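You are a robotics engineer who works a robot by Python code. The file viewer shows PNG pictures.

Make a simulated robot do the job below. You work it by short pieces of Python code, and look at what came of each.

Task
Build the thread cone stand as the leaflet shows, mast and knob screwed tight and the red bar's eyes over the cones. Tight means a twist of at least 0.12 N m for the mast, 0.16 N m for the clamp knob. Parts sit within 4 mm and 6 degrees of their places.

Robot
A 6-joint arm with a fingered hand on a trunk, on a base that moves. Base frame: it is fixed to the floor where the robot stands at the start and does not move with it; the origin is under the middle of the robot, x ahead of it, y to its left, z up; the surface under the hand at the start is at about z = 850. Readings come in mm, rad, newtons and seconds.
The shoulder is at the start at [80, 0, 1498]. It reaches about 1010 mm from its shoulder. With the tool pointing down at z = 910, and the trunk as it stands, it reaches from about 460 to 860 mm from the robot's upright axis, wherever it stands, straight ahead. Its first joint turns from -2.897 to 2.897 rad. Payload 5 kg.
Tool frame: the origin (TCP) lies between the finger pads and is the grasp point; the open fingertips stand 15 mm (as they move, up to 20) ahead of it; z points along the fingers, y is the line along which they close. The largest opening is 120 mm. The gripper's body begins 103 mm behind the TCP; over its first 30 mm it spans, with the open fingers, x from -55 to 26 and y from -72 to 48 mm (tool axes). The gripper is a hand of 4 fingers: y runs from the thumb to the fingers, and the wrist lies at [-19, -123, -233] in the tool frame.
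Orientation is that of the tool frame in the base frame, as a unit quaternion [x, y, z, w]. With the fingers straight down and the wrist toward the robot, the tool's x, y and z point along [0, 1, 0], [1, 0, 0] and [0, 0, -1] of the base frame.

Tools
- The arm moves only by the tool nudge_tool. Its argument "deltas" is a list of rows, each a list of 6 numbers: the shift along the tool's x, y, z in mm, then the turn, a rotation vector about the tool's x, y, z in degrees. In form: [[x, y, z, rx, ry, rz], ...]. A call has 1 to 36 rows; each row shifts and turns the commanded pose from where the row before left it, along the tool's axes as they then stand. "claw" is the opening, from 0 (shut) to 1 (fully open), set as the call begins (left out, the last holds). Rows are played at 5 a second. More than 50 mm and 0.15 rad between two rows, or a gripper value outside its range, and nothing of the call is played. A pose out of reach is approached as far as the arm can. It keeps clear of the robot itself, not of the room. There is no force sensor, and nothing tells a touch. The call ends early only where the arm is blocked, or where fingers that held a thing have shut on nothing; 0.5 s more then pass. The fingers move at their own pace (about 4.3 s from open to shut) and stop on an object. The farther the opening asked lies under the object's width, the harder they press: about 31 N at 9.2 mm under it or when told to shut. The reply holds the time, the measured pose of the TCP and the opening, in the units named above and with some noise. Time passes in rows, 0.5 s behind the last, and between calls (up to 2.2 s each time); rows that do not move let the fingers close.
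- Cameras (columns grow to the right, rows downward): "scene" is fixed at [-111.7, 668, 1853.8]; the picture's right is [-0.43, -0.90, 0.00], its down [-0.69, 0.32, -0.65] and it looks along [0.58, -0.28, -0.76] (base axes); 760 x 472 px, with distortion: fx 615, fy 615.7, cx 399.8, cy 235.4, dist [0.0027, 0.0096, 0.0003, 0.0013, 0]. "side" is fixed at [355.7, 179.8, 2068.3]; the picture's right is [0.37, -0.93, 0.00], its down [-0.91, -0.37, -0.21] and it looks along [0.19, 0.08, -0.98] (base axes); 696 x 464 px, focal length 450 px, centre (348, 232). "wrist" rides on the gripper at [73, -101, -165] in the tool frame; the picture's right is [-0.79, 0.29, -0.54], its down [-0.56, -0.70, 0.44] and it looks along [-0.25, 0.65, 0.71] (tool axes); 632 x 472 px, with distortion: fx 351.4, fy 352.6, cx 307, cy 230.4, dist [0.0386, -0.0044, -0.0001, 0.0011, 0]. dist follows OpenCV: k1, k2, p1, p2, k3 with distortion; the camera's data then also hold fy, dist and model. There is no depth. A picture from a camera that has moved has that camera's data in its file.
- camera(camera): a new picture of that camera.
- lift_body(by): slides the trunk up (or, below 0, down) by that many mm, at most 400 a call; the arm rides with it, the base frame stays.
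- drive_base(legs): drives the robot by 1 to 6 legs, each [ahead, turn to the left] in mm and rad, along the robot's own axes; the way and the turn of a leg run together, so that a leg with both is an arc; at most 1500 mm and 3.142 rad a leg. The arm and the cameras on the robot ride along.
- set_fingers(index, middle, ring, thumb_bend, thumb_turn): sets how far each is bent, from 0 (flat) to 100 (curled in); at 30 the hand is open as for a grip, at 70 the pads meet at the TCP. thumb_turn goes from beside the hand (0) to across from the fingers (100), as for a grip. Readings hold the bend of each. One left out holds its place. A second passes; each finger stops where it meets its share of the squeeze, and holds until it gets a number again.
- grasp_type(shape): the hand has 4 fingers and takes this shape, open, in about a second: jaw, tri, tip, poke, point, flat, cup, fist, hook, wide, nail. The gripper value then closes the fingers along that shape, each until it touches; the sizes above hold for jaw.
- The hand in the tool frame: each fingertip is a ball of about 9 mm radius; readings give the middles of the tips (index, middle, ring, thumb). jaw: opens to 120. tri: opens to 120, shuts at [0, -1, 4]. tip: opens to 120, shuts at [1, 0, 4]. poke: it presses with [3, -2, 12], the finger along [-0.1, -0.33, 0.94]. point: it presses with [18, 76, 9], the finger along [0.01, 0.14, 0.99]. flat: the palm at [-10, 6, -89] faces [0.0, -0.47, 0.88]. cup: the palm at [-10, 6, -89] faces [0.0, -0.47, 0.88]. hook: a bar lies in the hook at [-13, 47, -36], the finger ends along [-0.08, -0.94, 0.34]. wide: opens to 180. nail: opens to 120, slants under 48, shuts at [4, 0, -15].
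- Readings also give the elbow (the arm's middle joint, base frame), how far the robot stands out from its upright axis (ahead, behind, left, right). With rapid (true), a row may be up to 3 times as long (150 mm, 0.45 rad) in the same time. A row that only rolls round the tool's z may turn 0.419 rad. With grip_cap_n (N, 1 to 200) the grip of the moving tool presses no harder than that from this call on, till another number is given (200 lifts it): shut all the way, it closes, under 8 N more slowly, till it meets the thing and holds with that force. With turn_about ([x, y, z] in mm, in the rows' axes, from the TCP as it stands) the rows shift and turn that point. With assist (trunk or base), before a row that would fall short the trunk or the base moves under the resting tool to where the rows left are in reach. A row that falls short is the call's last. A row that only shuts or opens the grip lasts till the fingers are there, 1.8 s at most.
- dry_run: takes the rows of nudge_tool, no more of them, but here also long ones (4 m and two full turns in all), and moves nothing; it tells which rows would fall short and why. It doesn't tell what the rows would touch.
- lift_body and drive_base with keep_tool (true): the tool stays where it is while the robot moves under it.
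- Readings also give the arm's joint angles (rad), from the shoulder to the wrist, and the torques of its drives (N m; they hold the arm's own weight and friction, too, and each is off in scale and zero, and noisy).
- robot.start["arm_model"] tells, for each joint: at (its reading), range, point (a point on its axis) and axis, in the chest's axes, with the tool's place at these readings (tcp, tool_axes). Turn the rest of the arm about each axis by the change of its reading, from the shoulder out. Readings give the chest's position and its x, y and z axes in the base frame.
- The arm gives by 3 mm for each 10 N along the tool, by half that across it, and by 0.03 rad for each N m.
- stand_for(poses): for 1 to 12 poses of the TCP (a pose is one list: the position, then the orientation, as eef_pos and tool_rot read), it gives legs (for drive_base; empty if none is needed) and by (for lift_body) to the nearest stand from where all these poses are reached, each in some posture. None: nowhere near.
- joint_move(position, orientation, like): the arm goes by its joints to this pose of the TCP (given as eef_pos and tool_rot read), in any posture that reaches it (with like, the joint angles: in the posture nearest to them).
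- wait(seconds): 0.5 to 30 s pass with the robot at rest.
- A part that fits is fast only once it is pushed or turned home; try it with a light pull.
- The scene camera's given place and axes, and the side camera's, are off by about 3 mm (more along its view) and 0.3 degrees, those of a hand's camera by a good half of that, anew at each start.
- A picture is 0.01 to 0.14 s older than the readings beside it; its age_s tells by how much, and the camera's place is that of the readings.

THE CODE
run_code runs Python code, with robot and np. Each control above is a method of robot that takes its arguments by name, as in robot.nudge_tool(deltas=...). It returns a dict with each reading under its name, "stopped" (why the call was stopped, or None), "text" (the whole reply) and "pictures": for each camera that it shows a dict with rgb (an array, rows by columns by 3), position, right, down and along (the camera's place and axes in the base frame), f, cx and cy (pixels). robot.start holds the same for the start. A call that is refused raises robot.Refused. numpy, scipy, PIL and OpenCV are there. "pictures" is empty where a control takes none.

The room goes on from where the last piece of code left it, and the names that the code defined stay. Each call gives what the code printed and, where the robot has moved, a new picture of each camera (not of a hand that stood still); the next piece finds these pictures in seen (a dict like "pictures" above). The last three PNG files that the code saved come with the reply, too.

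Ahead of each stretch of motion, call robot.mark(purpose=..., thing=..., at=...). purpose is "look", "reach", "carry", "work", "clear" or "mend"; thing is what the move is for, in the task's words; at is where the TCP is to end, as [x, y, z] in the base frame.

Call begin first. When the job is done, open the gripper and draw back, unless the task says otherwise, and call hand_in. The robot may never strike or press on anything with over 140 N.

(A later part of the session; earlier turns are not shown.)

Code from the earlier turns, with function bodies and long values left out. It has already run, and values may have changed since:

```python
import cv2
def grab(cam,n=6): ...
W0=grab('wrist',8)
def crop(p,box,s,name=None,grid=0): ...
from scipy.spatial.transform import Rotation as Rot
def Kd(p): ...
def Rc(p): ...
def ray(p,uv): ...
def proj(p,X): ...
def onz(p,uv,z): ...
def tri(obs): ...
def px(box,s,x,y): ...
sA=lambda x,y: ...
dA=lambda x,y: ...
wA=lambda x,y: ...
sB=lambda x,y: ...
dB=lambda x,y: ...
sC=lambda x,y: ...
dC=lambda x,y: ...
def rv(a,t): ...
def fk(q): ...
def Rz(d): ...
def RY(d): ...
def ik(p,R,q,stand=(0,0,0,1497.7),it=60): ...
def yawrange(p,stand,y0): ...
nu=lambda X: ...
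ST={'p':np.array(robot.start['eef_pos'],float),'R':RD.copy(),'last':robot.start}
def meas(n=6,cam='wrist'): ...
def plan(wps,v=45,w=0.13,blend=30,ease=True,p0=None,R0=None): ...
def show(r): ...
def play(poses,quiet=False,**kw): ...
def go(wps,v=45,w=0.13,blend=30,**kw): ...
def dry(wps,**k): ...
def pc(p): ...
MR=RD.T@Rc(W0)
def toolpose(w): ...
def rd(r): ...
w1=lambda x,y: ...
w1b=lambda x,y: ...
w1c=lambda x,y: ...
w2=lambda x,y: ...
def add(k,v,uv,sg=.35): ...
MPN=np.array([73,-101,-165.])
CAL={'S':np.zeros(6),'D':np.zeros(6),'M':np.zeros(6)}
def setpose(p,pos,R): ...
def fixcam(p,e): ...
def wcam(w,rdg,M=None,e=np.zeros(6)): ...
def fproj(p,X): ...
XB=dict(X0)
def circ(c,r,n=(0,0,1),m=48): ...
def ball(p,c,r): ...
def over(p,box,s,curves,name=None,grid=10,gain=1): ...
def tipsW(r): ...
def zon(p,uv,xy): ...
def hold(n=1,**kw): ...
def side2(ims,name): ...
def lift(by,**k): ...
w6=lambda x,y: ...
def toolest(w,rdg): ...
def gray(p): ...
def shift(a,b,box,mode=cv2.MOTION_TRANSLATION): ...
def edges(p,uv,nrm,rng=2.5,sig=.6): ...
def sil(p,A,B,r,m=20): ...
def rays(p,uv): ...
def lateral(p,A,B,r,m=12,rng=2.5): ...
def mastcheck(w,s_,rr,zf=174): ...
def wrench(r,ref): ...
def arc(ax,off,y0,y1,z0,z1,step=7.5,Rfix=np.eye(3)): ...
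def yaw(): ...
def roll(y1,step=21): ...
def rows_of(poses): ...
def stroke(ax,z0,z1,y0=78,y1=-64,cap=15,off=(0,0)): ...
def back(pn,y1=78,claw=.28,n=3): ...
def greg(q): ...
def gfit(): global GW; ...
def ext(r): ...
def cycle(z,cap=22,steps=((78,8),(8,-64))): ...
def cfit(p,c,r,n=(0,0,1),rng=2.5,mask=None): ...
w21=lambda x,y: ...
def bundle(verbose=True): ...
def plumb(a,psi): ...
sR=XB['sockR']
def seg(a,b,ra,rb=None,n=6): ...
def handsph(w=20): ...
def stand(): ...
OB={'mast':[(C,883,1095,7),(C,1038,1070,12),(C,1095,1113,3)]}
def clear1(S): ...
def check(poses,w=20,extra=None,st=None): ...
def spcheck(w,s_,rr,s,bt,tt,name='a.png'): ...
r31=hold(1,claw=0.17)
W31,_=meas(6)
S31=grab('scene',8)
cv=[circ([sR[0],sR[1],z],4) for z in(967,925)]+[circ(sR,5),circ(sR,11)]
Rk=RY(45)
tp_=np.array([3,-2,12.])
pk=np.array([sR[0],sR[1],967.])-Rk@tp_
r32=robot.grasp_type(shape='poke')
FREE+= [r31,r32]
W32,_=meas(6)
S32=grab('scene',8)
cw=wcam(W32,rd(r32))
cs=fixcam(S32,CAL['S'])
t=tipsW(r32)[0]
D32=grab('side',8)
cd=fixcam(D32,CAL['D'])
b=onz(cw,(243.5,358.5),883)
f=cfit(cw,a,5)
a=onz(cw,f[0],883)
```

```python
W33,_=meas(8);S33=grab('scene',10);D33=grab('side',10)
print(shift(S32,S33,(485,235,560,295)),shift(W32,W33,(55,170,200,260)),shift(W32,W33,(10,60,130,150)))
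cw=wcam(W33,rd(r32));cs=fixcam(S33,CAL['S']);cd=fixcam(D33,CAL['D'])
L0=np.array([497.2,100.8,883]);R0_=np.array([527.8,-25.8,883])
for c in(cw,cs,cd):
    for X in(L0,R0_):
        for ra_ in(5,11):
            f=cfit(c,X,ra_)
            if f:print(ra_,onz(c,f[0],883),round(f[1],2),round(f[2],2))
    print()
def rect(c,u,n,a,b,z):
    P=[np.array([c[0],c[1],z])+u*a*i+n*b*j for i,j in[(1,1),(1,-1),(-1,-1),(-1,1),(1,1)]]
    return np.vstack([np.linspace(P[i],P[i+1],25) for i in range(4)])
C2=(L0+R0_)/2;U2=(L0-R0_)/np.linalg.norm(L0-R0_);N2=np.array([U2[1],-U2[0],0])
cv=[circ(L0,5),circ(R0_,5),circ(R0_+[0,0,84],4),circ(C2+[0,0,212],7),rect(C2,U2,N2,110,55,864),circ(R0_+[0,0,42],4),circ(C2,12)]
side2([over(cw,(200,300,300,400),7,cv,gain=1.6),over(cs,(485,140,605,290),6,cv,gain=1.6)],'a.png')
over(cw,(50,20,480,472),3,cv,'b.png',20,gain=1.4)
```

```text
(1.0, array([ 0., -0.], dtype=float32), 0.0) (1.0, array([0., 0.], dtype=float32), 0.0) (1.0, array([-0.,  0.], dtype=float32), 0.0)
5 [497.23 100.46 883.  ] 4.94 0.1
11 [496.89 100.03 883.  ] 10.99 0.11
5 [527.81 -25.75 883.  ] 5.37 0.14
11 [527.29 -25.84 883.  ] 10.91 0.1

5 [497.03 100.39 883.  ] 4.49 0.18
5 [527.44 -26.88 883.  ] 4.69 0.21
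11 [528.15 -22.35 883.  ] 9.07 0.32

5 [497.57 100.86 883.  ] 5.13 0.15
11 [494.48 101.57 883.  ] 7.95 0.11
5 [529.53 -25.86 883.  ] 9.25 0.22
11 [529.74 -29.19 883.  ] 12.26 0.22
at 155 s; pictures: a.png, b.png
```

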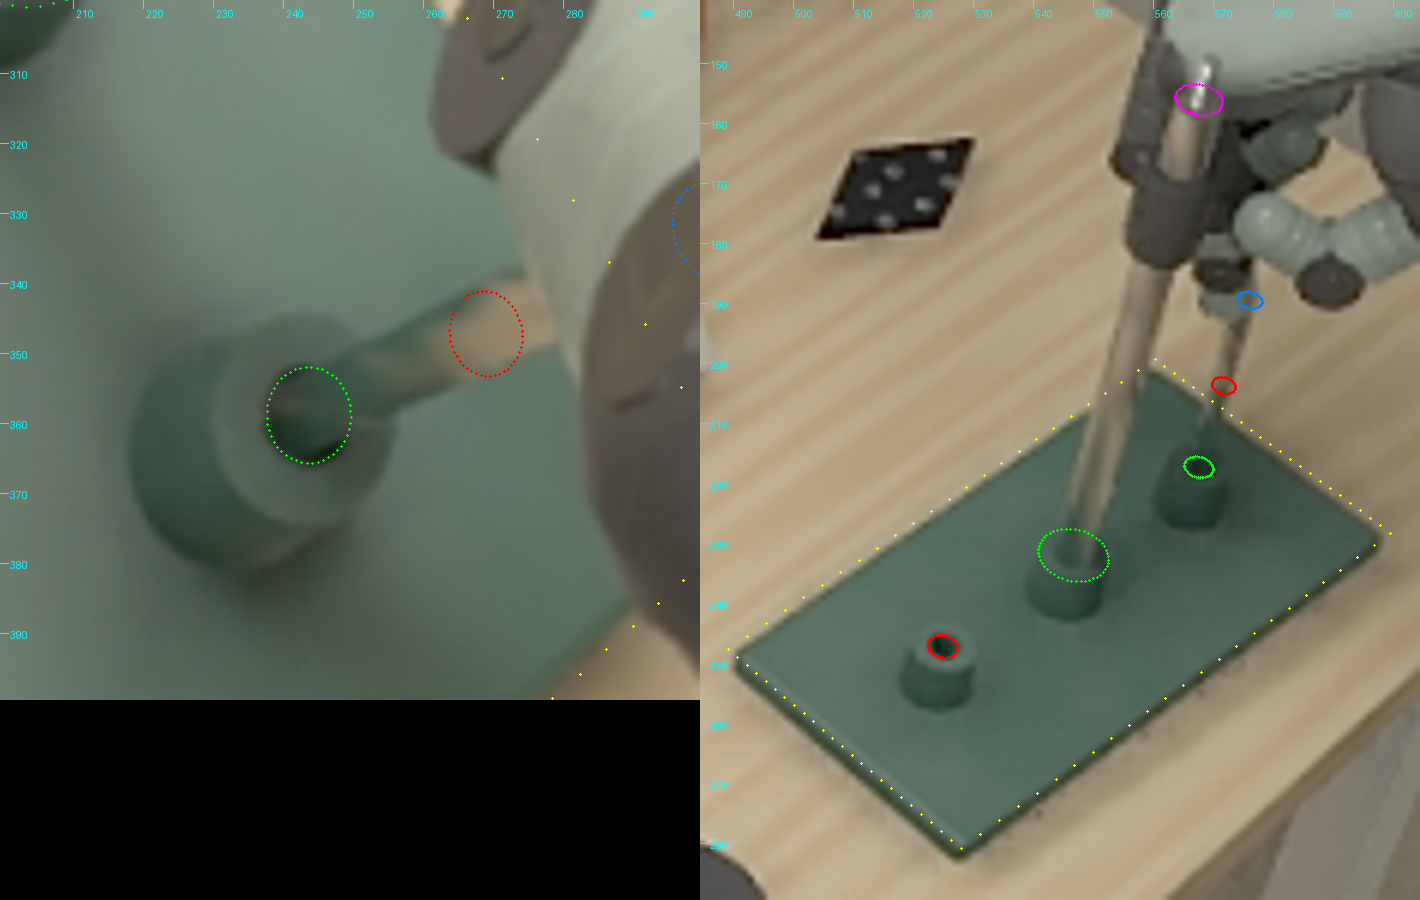

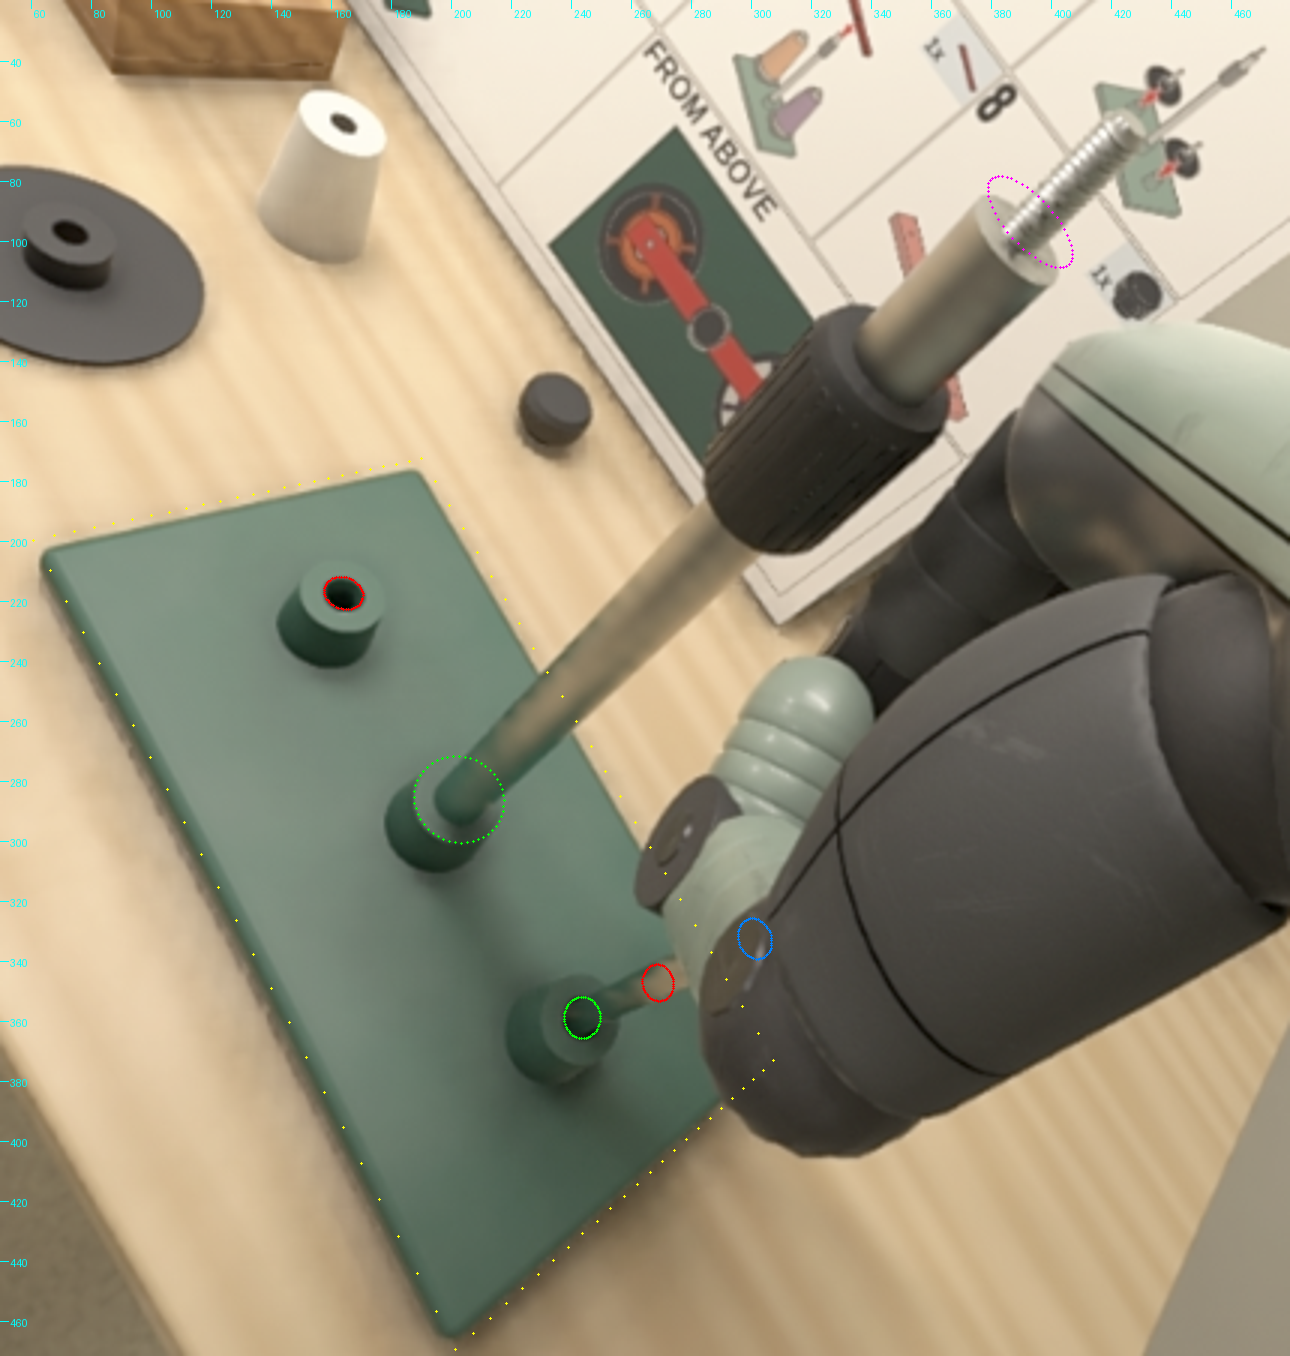

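```python
sL=np.array([497.2,100.6,883]);sR=np.array([527.7,-25.8,883]);C=(sL+sR)/2
cv=[circ(sR+[0,0,z],4,m=12) for z in(0,42,84,105)]
side2([over(cs,(558,172,592,232),14,[],gain=1.8),over(cs,(558,172,592,232),14,cv,gain=1.8),over(fixcam(S31,CAL['S']),(555,178,589,238),14,[],gain=1.8)],'a.png')
side2([over(cw,(225,330,285,380),12,[],gain=2),over(W31,(227,312,287,362),12,[],gain=2)],'b.png')
for c in(cw,cs):
    sd,a,b=lateral(c,[sR[0],sR[1],893],[sR[0],sR[1],933 if c is cw else 960],4,m=9);print(sd,(a+b)/2,a-b)
p,R=rd(r32);print(R.T@(sR+[0,0,84]-p))
```

```text
[-0.06  1.    0.  ] [ 0.54  0.54  0.46  0.48  0.55  0.41  0.66 -0.11 -0.11] [7.65 7.94 8.08 7.59 8.01 8.   7.74 5.83 6.25]
[ 0.74  0.68 -0.  ] [  nan   nan -0.51  0.3   0.2   0.6   1.19  1.19   nan] [ nan  nan 4.15 5.78 5.99 4.81 6.02 6.42  nan]
[-13.05  -5.13  17.76]
at 155 s; pictures: a.png, b.png
```

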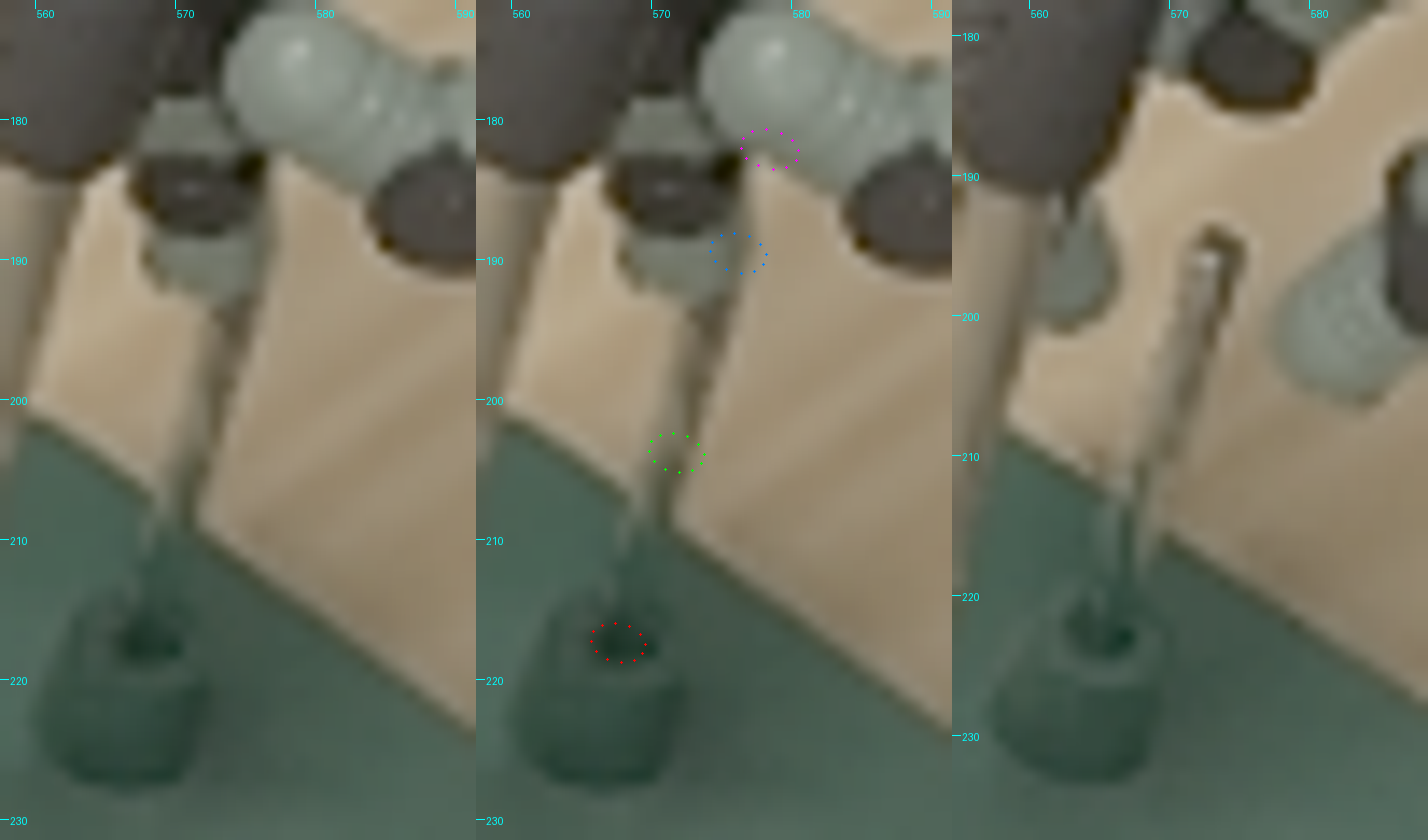

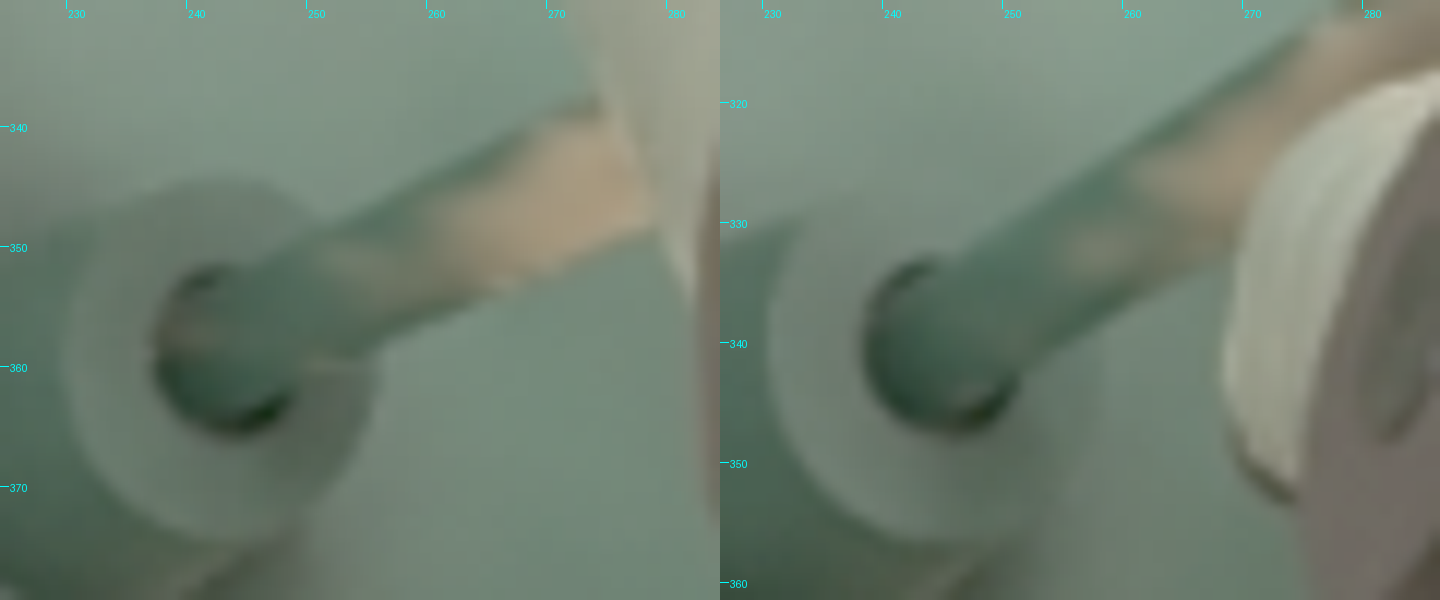

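```python
OB['mast']=[(C,883,1093,7),(C,1036,1068,12),(C,1093,1111,3)]
tp_=np.array([4,1.6,12.3])
pk=np.array([sR[0]+.6,sR[1]+.6,967.])-Rk@tp_
robot.mark(purpose='work',thing='spindle',at=(pk-[0,0,3]).tolist())
r34=go([(ST['p']+[2,-3,7],Rk),(pk+[0,0,14],Rk)],v=8)
W34,_=meas(6);S34=grab('scene',10)
cw=wcam(W34,rd(r34));cs=fixcam(S34,CAL['S'])
t=tipsW(r34)[0];print(t)
cv=[circ(sR+[0,0,z],4,m=16) for z in(0,42,84)]+[ball(cs,t,8),circ([sR[0],sR[1],t[2]],1)]
side2([over(cs,(558,167,592,227),14,[],gain=1.8),over(cs,(558,167,592,227),14,cv,gain=1.8)],'a.png')
```

```text
t 156.3 stop None pos [529.5, -29.1, 993.4] err [-0.5   0.06  0.1 ] rerr [ 0.26  0.02 -0.18] w 0.0
  tips [[3.7, -0.2, 3.6], [-11.4, -3.7, -55.5], [-33.3, -8.5, -65.7], [7.8, -4.1, -49.0]] bend [71.0, 93.0, 95.0, 100.0, 100.0]
  q [0.332, 0.061, 0.0, 1.834, 0.574, -1.576, -1.018] tq [0.27, 13.21, 0.71, 9.76, 1.55, 0.53, 0.26] chest [1.2, -0.6, 1557.8] elbow [140.5, -23.1, 1152.4]
[526.75 -26.6  989.81]
at 156 s; pictures: scene, wrist, side, a.png
```

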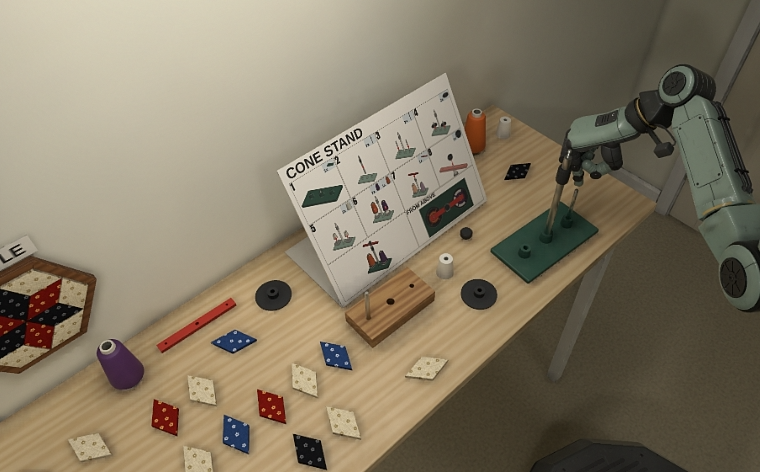

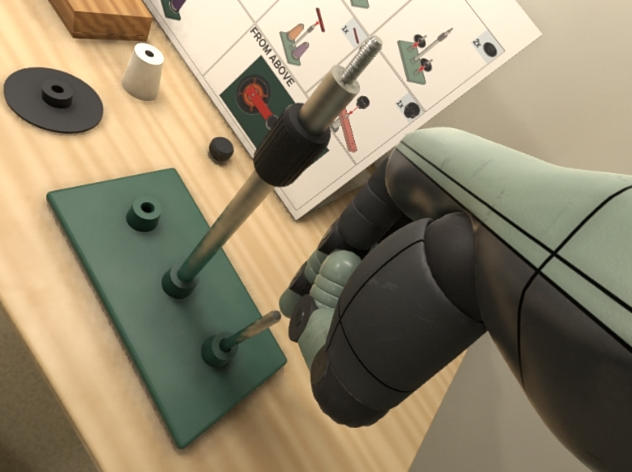

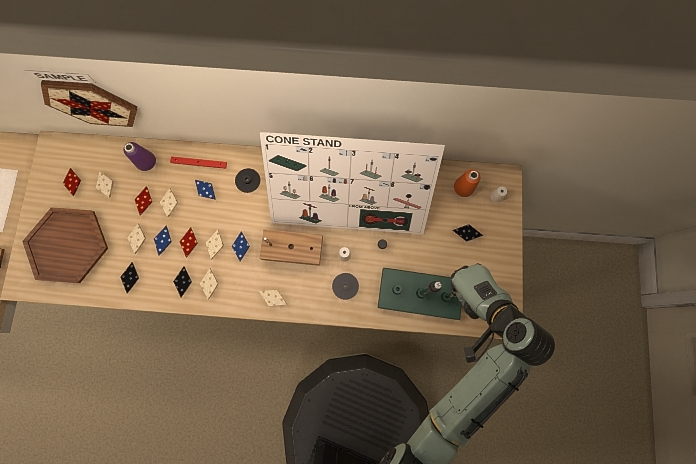

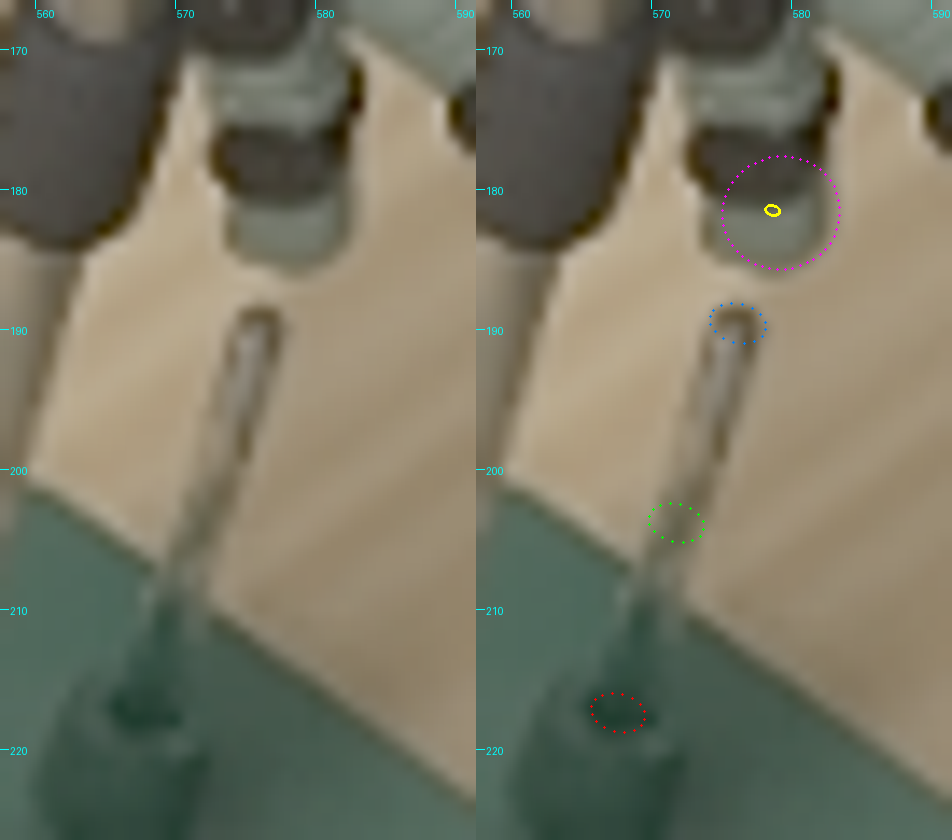

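```python
r35=go([(ST['p']+[.4,.3,-17],Rk)],v=4);e=ext(r35);print(e)
for i in range(3):
    if e[2]>18 or np.linalg.norm(e[:2])>5:break
    r35=go([(ST['p']+[0,0,-3],Rk)],v=1.5);e=ext(r35);print(e)
W35,_=meas(6);S35=grab('scene',10)
side2([over(fixcam(s,CAL['S']),(558,167,592,227),14,cv[:3],gain=1.8) for s in(S34,S35)],'a.png')
```

```text
t 157.8 stop None pos [530.4, -29.6, 977.5] err [ 0.   -0.74  1.2 ] rerr [ 0.21 -0.09 -0.18] w 0.0
  tips [[3.7, -0.2, 3.6], [-11.4, -3.7, -55.5], [-33.3, -8.5, -65.7], [7.8, -4.1, -49.0]] bend [71.0, 93.0, 95.0, 100.0, 100.0]
  q [0.332, 0.056, 0.0, 1.794, 0.574, -1.536, -1.042] tq [-0.38, 11.52, 0.72, 8.13, 0.9, 0.43, 0.25] chest [-1.2, -0.1, 1557.5] elbow [136.3, -21.7, 1154.0]
[-0.57 -0.3   4.85  0.08 -0.09  0.03]
t 158.7 stop None pos [530.7, -29.3, 977.6] err [ 0.3  -0.44  4.3 ] rerr [ 0.27 -0.24 -0.03] w 0.0
  tips [[4.2, -1.6, 3.1], [-11.4, -3.7, -55.5], [-33.3, -8.5, -65.7], [7.8, -4.1, -49.0]] bend [72.0, 93.0, 95.0, 100.0, 100.0]
  q [0.33, 0.058, 0.0, 1.789, 0.576, -1.531, -1.044] tq [0.11, 8.83, 0.68, 6.66, 0.25, 0.07, 0.16] chest [-1.7, -0.0, 1557.5] elbow [138.1, -20.5, 1154.5]
[0.8  0.35 8.98 0.09 0.03 0.05]
t 159.6 stop None pos [530.8, -29.5, 977.4] err [ 0.4  -0.64  7.1 ] rerr [ 0.23 -0.34 -0.03] w 0.0
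  tips [[4.2, -1.6, 3.1], [-11.4, -3.7, -55.5], [-33.3, -8.5, -65.7], [7.8, -4.1, -49.0]] bend [71.0, 93.0, 95.0, 100.0, 100.0]
  q [0.332, 0.058, 0.0, 1.787, 0.576, -1.529, -1.045] tq [0.28, 7.14, 0.6, 5.12, -0.02, 0.0, 0.07] chest [-2.4, -0.2, 1557.8] elbow [138.1, -20.5, 1154.5]
[ 0.21  0.12 13.26 -0.    0.09 -0.02]
t 160.5 stop None pos [530.2, -29.3, 977.3] err [-0.2  -0.44 10.  ] rerr [ 0.25 -0.6  -0.18] w 0.0
  tips [[3.8, -0.3, 3.1], [-11.4, -3.7, -55.5], [-33.3, -8.5, -65.7], [7.8, -4.1, -49.0]] bend [71.0, 93.0, 95.0, 100.0, 100.0]
  q [0.332, 0.058, 0.0, 1.787, 0.578, -1.525, -1.047] tq [0.72, 4.77, 0.66, 2.63, -0.88, -0.55, -0.06] chest [-3.2, 0.3, 1558.1] elbow [138.3, -18.8, 1154.8]
[ 0.76  1.15 18.95 -0.07 -0.   -0.15]
at 160 s; pictures: scene, wrist, side, a.png
```

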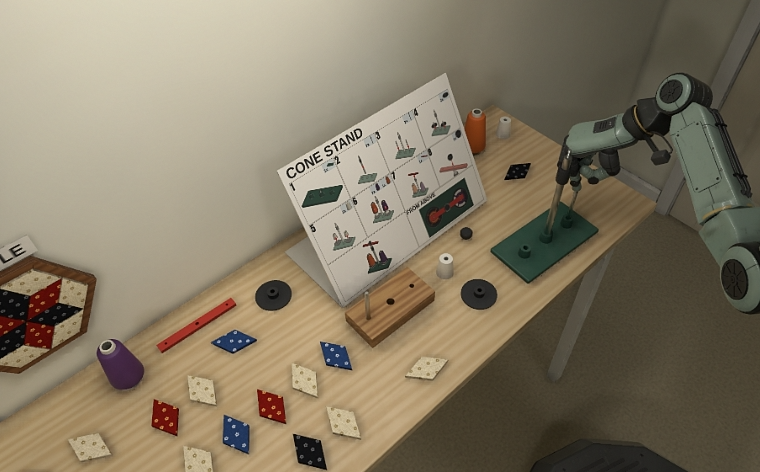

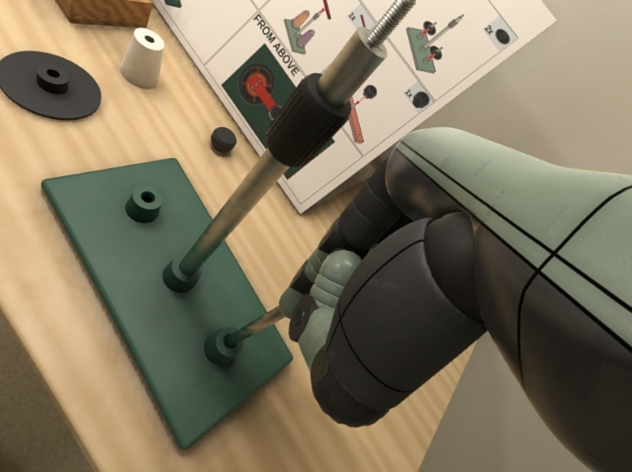

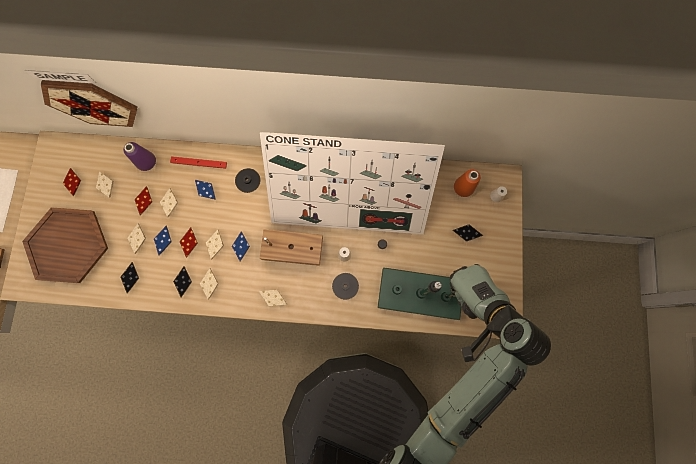

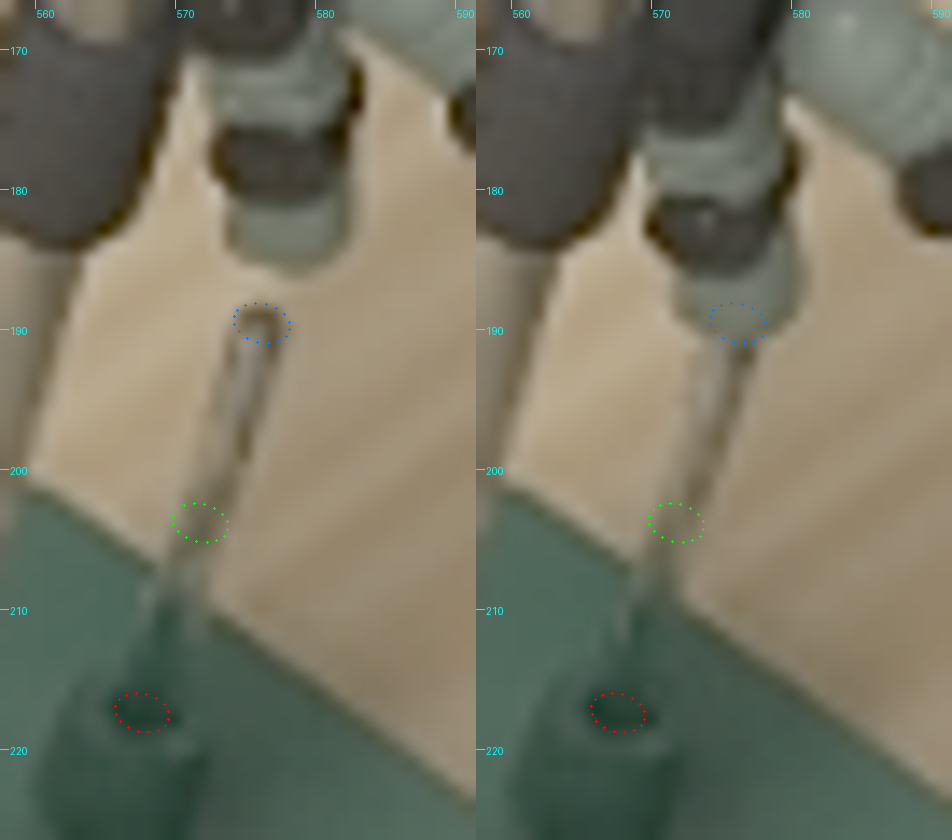

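```python
def RL(psi,lean): return RY(psi)@rv(np.array([0,1.,0]),-np.radians(lean))
print(RL(0,15).T@[0,0,-1])
for psi in(15,25,35):
    for ln in(10,15,20):
        print(psi,ln,end=' ');check([(sL+[0,0,z],RL(psi,ln)) for z in(110,90,75,40,18)])
robot.mark(purpose='reach',thing='second spindle',at=[480.5,457.6,955])
ps=plan([(ST['p']+[0,0,40],Rk),([536,-32,1128],RY(35)),([560,50,1135],RY(30)),([500,330,1085],RL(28,8))])
check(ps);r36=play(ps);FREE.append(r36)
S36=grab('scene',8);D36=grab('side',8)
r=robot.grasp_type(shape='tip');show(r)
```

```text
[0.26 0.   0.97]
15 10 n 5 ik 0.0 [-0.29 -0.17  0.    1.81 -0.19 -0.99  0.02] {'mast': (13.7, 3), 'leaflet': (129.9, 4), 'wall': (326.3, 4)}
15 15 n 5 ik 0.0 [-0.36 -0.17  0.    1.8  -0.32 -1.01  0.09] {'mast': (22.9, 0), 'leaflet': (128.7, 4), 'wall': (326.1, 0)}
15 20 n 5 ik 0.0 [-0.42 -0.16  0.    1.78 -0.44 -1.03  0.16] {'mast': (28.1, 1), 'leaflet': (127.3, 4), 'wall': (326.0, 0)}
25 10 n 5 ik 0.0 [-0.22 -0.18  0.    1.81 -0.01 -0.97 -0.27] {'mast': (13.1, 3), 'leaflet': (132.8, 4), 'wall': (327.2, 4)}
25 15 n 5 ik 0.0 [-0.29 -0.19  0.    1.81 -0.14 -0.95 -0.19] {'mast': (23.5, 3), 'leaflet': (132.8, 4), 'wall': (327.7, 4)}
25 20 n 5 ik 0.0 [-0.35 -0.19  0.    1.8  -0.28 -0.94 -0.12] {'mast': (29.4, 0), 'leaflet': (132.0, 4), 'wall': (328.1, 0)}
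35 10 n 5 ik 0.0 [-0.15 -0.17  0.    1.81  0.17 -0.99 -0.56] {'mast': (10.8, 3), 'leaflet': (132.8, 4), 'wall': (327.3, 4)}
35 15 n 5 ik 0.0 [-0.21 -0.19  0.    1.82  0.05 -0.94 -0.5 ] {'mast': (22.0, 3), 'leaflet': (133.4, 4), 'wall': (329.1, 0)}
35 20 n 5 ik 0.0 [-0.28 -0.21  0.    1.82 -0.08 -0.89 -0.43] {'mast': (29.1, 1), 'leaflet': (134.1, 4), 'wall': (330.2, 0)}
n 14 ik 0.0 [-0.75  0.19  0.    1.96 -0.26 -1.54  0.13] {'mast': (18.5, 0), 'leaflet': (160.8, 13), 'wall': (254.7, 13)}
t 163.9 stop None pos [499.5, 330.3, 1085.4] err [-0.5  0.3  0.4] rerr [ 0.2   0.12 -0.12] w 0.0
  tips [[4.2, 0.1, 4.1], [-11.4, -3.7, -55.5], [-33.3, -8.5, -65.7], [7.8, -4.1, -49.0]] bend [71.0, 93.0, 95.0, 100.0, 100.0]
  q [-0.747, 0.182, 0.0, 1.972, -0.264, -1.545, 0.14] tq [0.5, 15.55, 0.63, 10.31, 0.1, 1.46, 0.24] chest [0.8, -1.1, 1556.6] elbow [162.8, 76.3, 1165.7]
t 164.8 stop None pos [499.4, 330.2, 1085.3] err [-0.6  0.2  0.3] rerr [ 0.2   0.12 -0.12] w 114.5
  tips [[-0.3, 68.6, 3.6], [-11.4, -3.7, -55.5], [-33.3, -8.5, -65.7], [0.7, -65.9, 3.1]] bend [31.0, 93.0, 95.0, 34.0, 98.0]
  q [-0.745, 0.18, 0.0, 1.974, -0.262, -1.543, 0.138] tq [0.11, 15.96, 0.61, 10.16, 0.03, 1.39, 0.29] chest [0.7, -1.0, 1556.6] elbow [163.1, 77.0, 1164.7]
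at 165 s; pictures: scene, wrist, side
```

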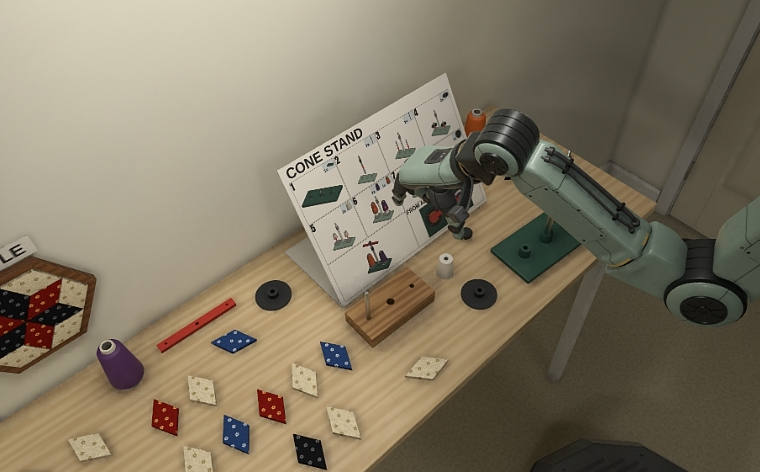

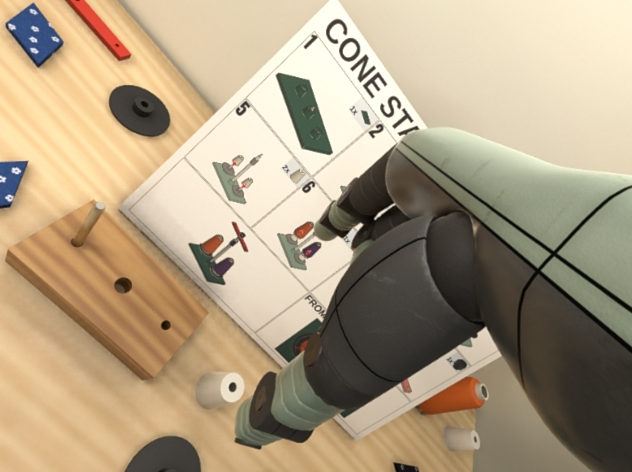

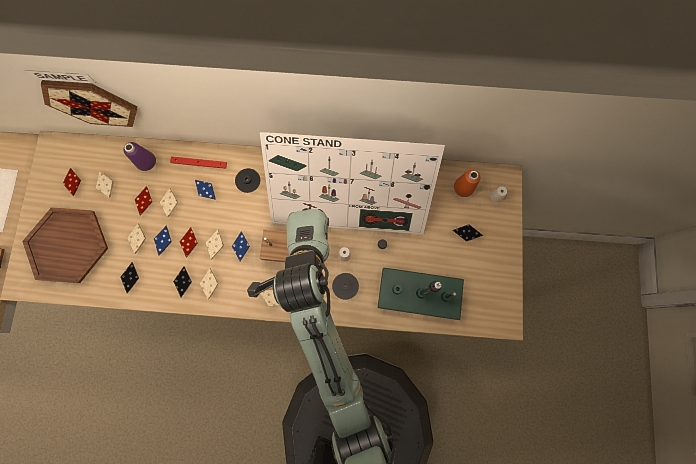

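```python
Rg=RL(33,15);gp=np.array([1.4,-.8,4]);sp=XB['spinL'].copy()
pg=np.array([sp[0],sp[1],951.])-Rg@gp
r37=go([(pg+[2,-8,35],Rg),(pg,Rg)],v=14,claw=0.17);W37,_=meas(6);S37=grab('scene',8);FREE.append(r37);gfit()
cw=wcam(W37,rd(r37));cs=fixcam(S37,CAL['S'])
cv=[circ(XB[k],4) for k in('spinL','spinLb')]
p,R=rd(r37);g=p+R@gp
side2([over(cw,(225,255,345,360),6,cv+[ball(cw,t,8) for t in tipsW(r37)[[0,3]]]+[circ(g+[0,0,12],1)]),over(cs,(340,265,395,325),11,cv+[ball(cs,t,8) for t in tipsW(r37)[[0,3]]])],'a.png')
```

```text
t 168.3 stop None pos [480.5, 457.7, 955.3] err [-0.84 -0.06  0.07] rerr [-0.12 -0.22  0.27] w 20.4
  tips [[0.7, 19.0, 5.2], [-11.0, -4.2, -56.4], [-33.0, -8.2, -66.2], [0.1, -20.5, 3.0]] bend [63.0, 93.0, 95.0, 64.0, 100.0]
  q [-0.997, 0.318, 0.0, 1.372, -0.487, -1.187, 0.394] tq [-0.05, 19.36, 0.63, 11.04, -0.44, 1.2, 0.31] chest [0.8, -0.8, 1556.6] elbow [167.3, 136.7, 1186.1]
at 168 s; pictures: scene, wrist, side, a.png
```

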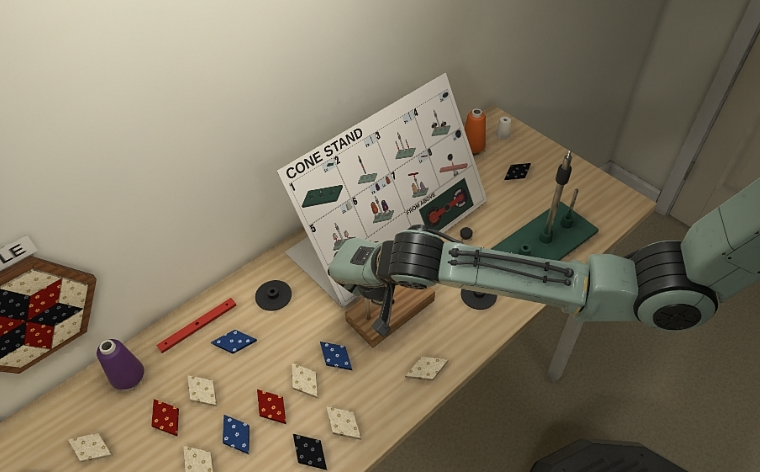

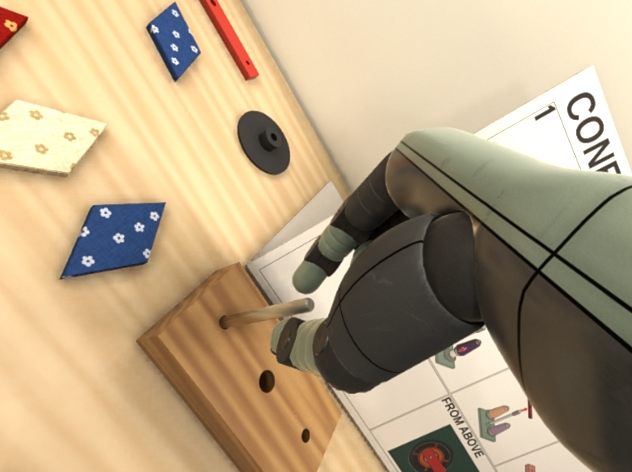

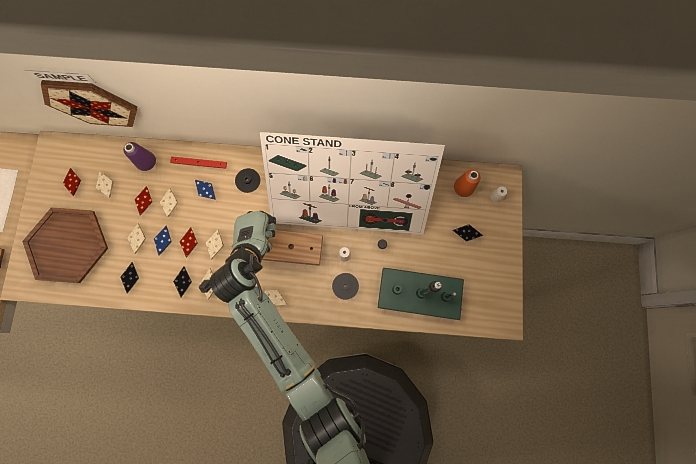

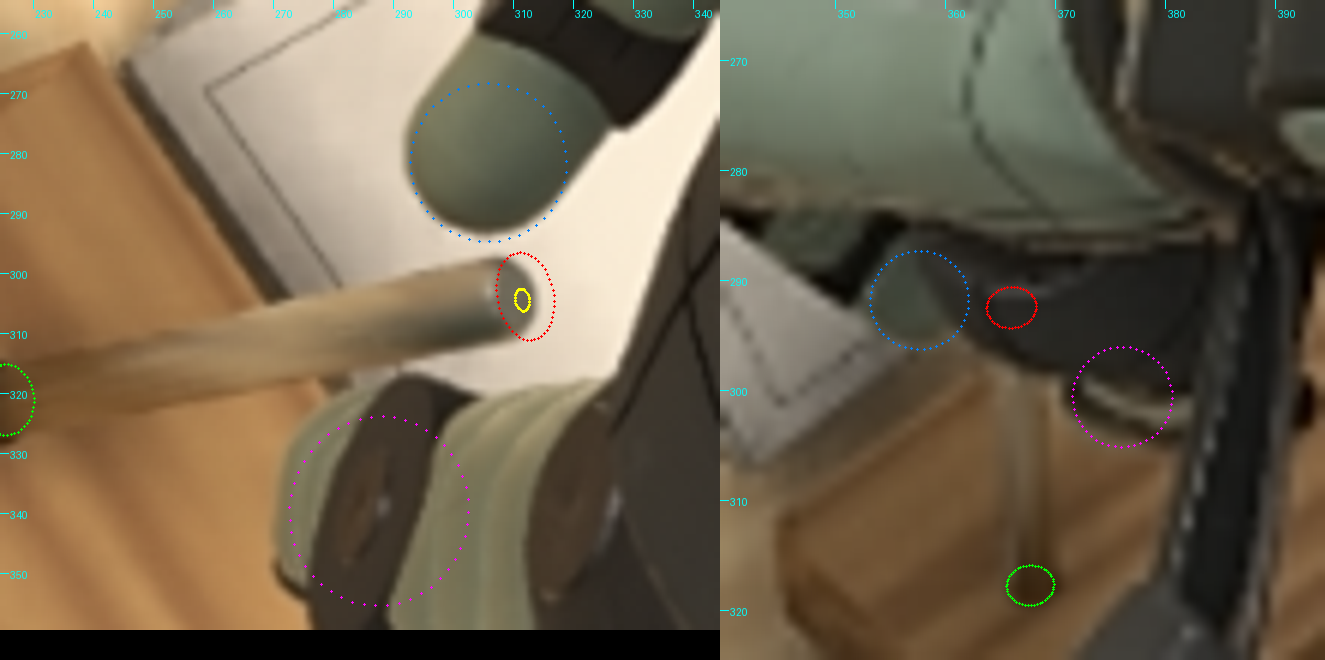

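```python
r38=hold(1,claw=0,grip_cap_n=10);W38,_=meas(4);print(ext(r38))
t=np.array(r38['fingertips']);
if 19<t[0,1]-t[3,1]<26:
    robot.mark(purpose='carry',thing='second spindle',at=[497,100.6,960])
    r39=go([(ST['p']+[0,0,45],Rg)],v=10);W39,_=meas(6);S39=grab('scene',8);print(ext(r39))
    cw=wcam(W39,rd(r39));cs=fixcam(S39,CAL['S'])
    cv=[circ([sp[0],sp[1],z+45],4) for z in(962,900,858)]+[circ(XB['spinLb'],4.5)]
    side2([over(cw,(185,270,330,365),6,cv),over(cs,(340,250,400,335),8,cv)],'a.png')
```

```text
t 169.8 stop None pos [480.4, 457.4, 955.3] err [-0.94 -0.36  0.07] rerr [ 0.04 -0.17  0.27] w 6.1
  tips [[2.6, 9.8, 5.2], [-11.0, -3.1, -62.7], [-32.4, -7.8, -71.1], [0.3, -10.3, 2.6]] bend [69.0, 96.0, 98.0, 68.0, 100.0]
  q [-0.997, 0.318, 0.0, 1.372, -0.487, -1.187, 0.394] tq [-0.02, 19.44, 0.6, 10.96, -0.47, 1.15, 0.31] chest [0.8, -0.9, 1556.6] elbow [170.8, 136.3, 1181.8]
[ 0.36  0.34 -0.29 -0.04  0.09  0.01]
t 171.5 stop None pos [480.6, 457.2, 1001.2] err [-0.74 -0.56  0.97] rerr [ 0.04 -0.17  0.27] w 6.7
  tips [[2.6, 9.8, 5.2], [-11.4, -3.1, -69.5], [-33.5, -5.9, -78.1], [0.3, -10.3, 2.6]] bend [69.0, 100.0, 100.0, 68.0, 100.0]
  q [-0.997, 0.323, 0.0, 1.496, -0.468, -1.302, 0.333] tq [0.08, 20.34, 0.73, 10.52, -0.42, 1.11, 0.3] chest [0.7, -1.0, 1556.6] elbow [169.3, 140.9, 1184.1]
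[-0.07 -0.23 -0.12  0.11 -0.04  0.08]
at 172 s; pictures: scene, wrist, side, a.png
```

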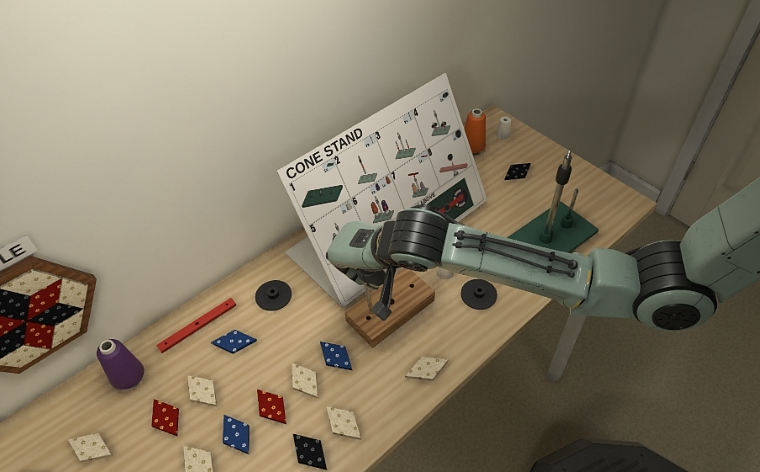

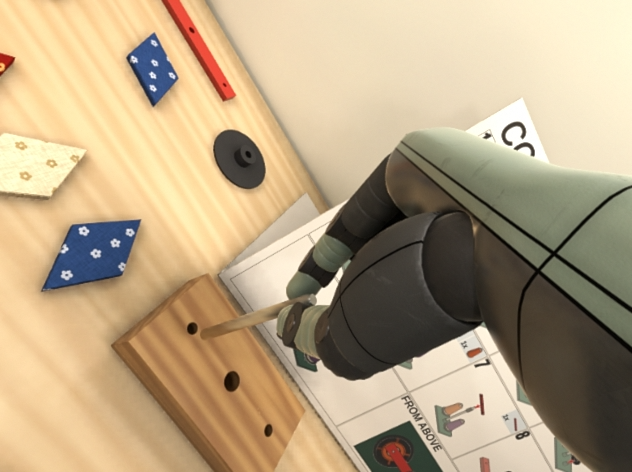

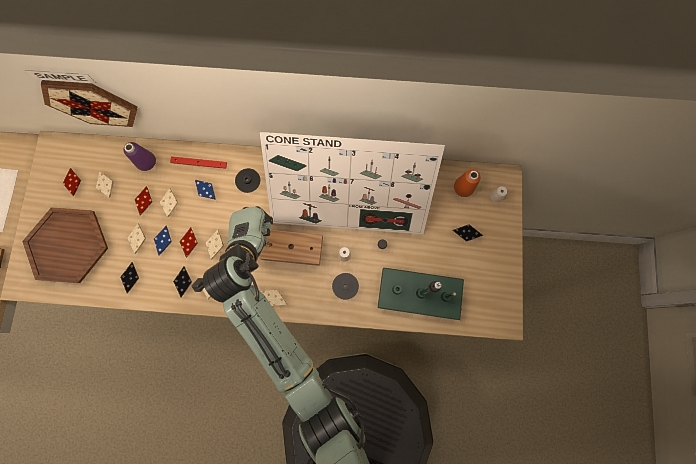

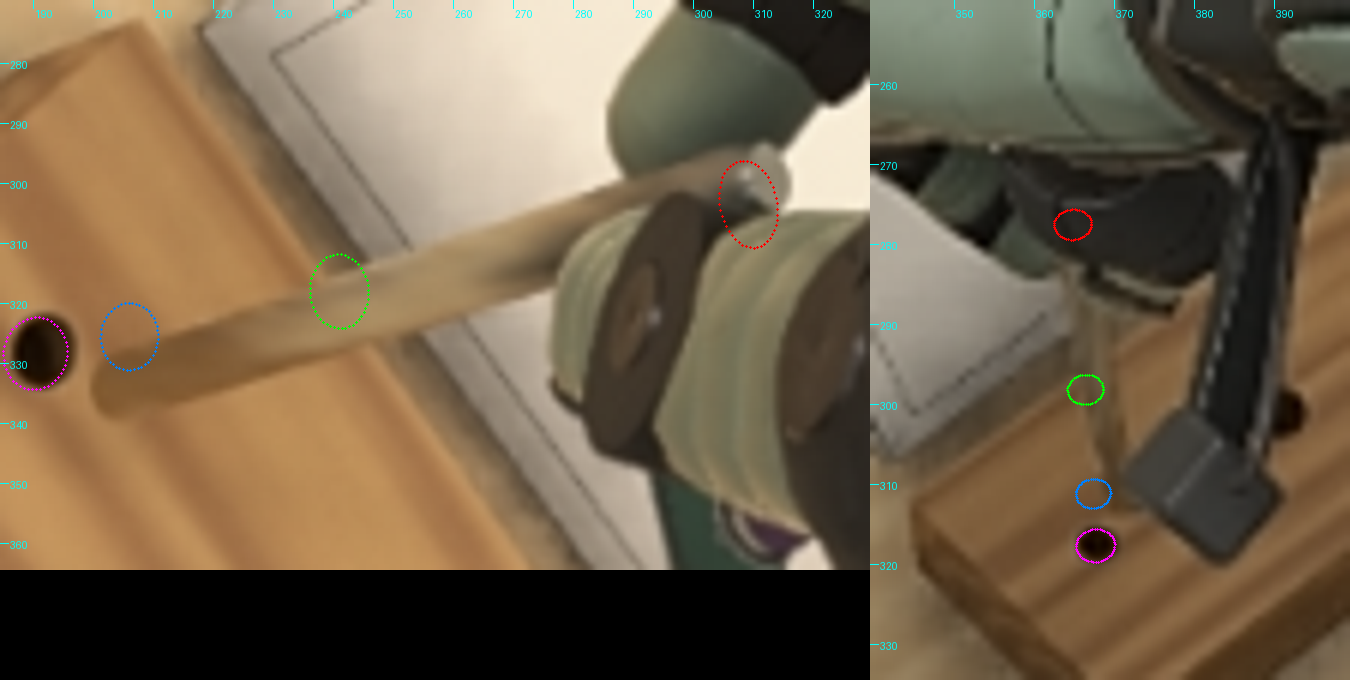

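```python
def toolray(uv):
    K,d=Kd(W0);x=cv2.undistortPoints(np.array([[uv]],float),K,d)[0,0]
    v=Rot.from_rotvec(np.radians(CAL['M'][3:])).as_matrix()@MR@np.array([x[0],x[1],1.]);return MPN+CAL['M'][:3],v/np.linalg.norm(v)
def atdist(uv,c,L):
    o,v=toolray(uv);b=v@(o-c);t=-b+np.sqrt(b*b-((o-c)@(o-c)-L*L));return o+t*v
g=np.array([1.4,0,4.]);bt=atdist((204.0,333.6),g,93.3);a=(bt-g)/93.3;tt=g-11.5*a
p,R=rd(r39);print(bt,a,fproj(cw,p+R@tt),fproj(cs,p+R@bt))
Rp=plumb(a,36);pe=sL+[0,0,9]-Rp@bt
ps=plan([([478,330,1015],Rp),(pe+[-4,18,18],Rp),(pe,Rp)],v=34);check(ps,extra=seg(tt,bt,4))
r40=play(ps);W40,_=meas(6);S40=grab('scene',8);print(ext(r40))
cw,cs=spcheck(W40,S40,r40,sL,bt,tt)
```

```text
[24.58 -6.24 94.16] [ 0.25 -0.07  0.97] [[311.49 302.16]] [[370.54 311.99]]
n 13 ik 0.0 [-0.18 -0.22  0.    2.08  0.12 -1.12 -0.55] {'mast': (20.9, 12), 'leaflet': (85.4, 0), 'wall': (239.9, 0)}
t 174.5 stop None pos [497.0, 98.4, 988.9] err [-0.19 -1.74 -0.61] rerr [0.36 0.08 0.33] w 5.9
  tips [[2.6, 9.8, 5.2], [-11.4, -3.1, -69.5], [-33.3, -4.8, -77.7], [0.3, -10.3, 2.6]] bend [69.0, 100.0, 100.0, 68.0, 100.0]
  q [-0.162, -0.216, 0.0, 2.072, 0.143, -1.117, -0.567] tq [-0.32, 7.33, 0.65, 11.18, 0.71, 1.6, 0.34] chest [0.9, -1.1, 1556.6] elbow [29.5, -9.6, 1151.2]
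[ 0.63 -0.22 -0.25  0.07  0.19  0.14]
[ 0.13  0.99 -0.  ] [  nan   nan -0.41 -0.03 -0.36 -0.29 -0.28 -0.24] [ nan  nan 7.72 8.2  7.93 7.8  7.68 7.75]
[ 0.68  0.73 -0.  ] [-0.4   1.58  1.27  1.37  0.97  1.35   nan   nan] [6.81 2.47 5.06 8.   7.61 6.46  nan  nan]
at 175 s; pictures: scene, wrist, side, a.png
```

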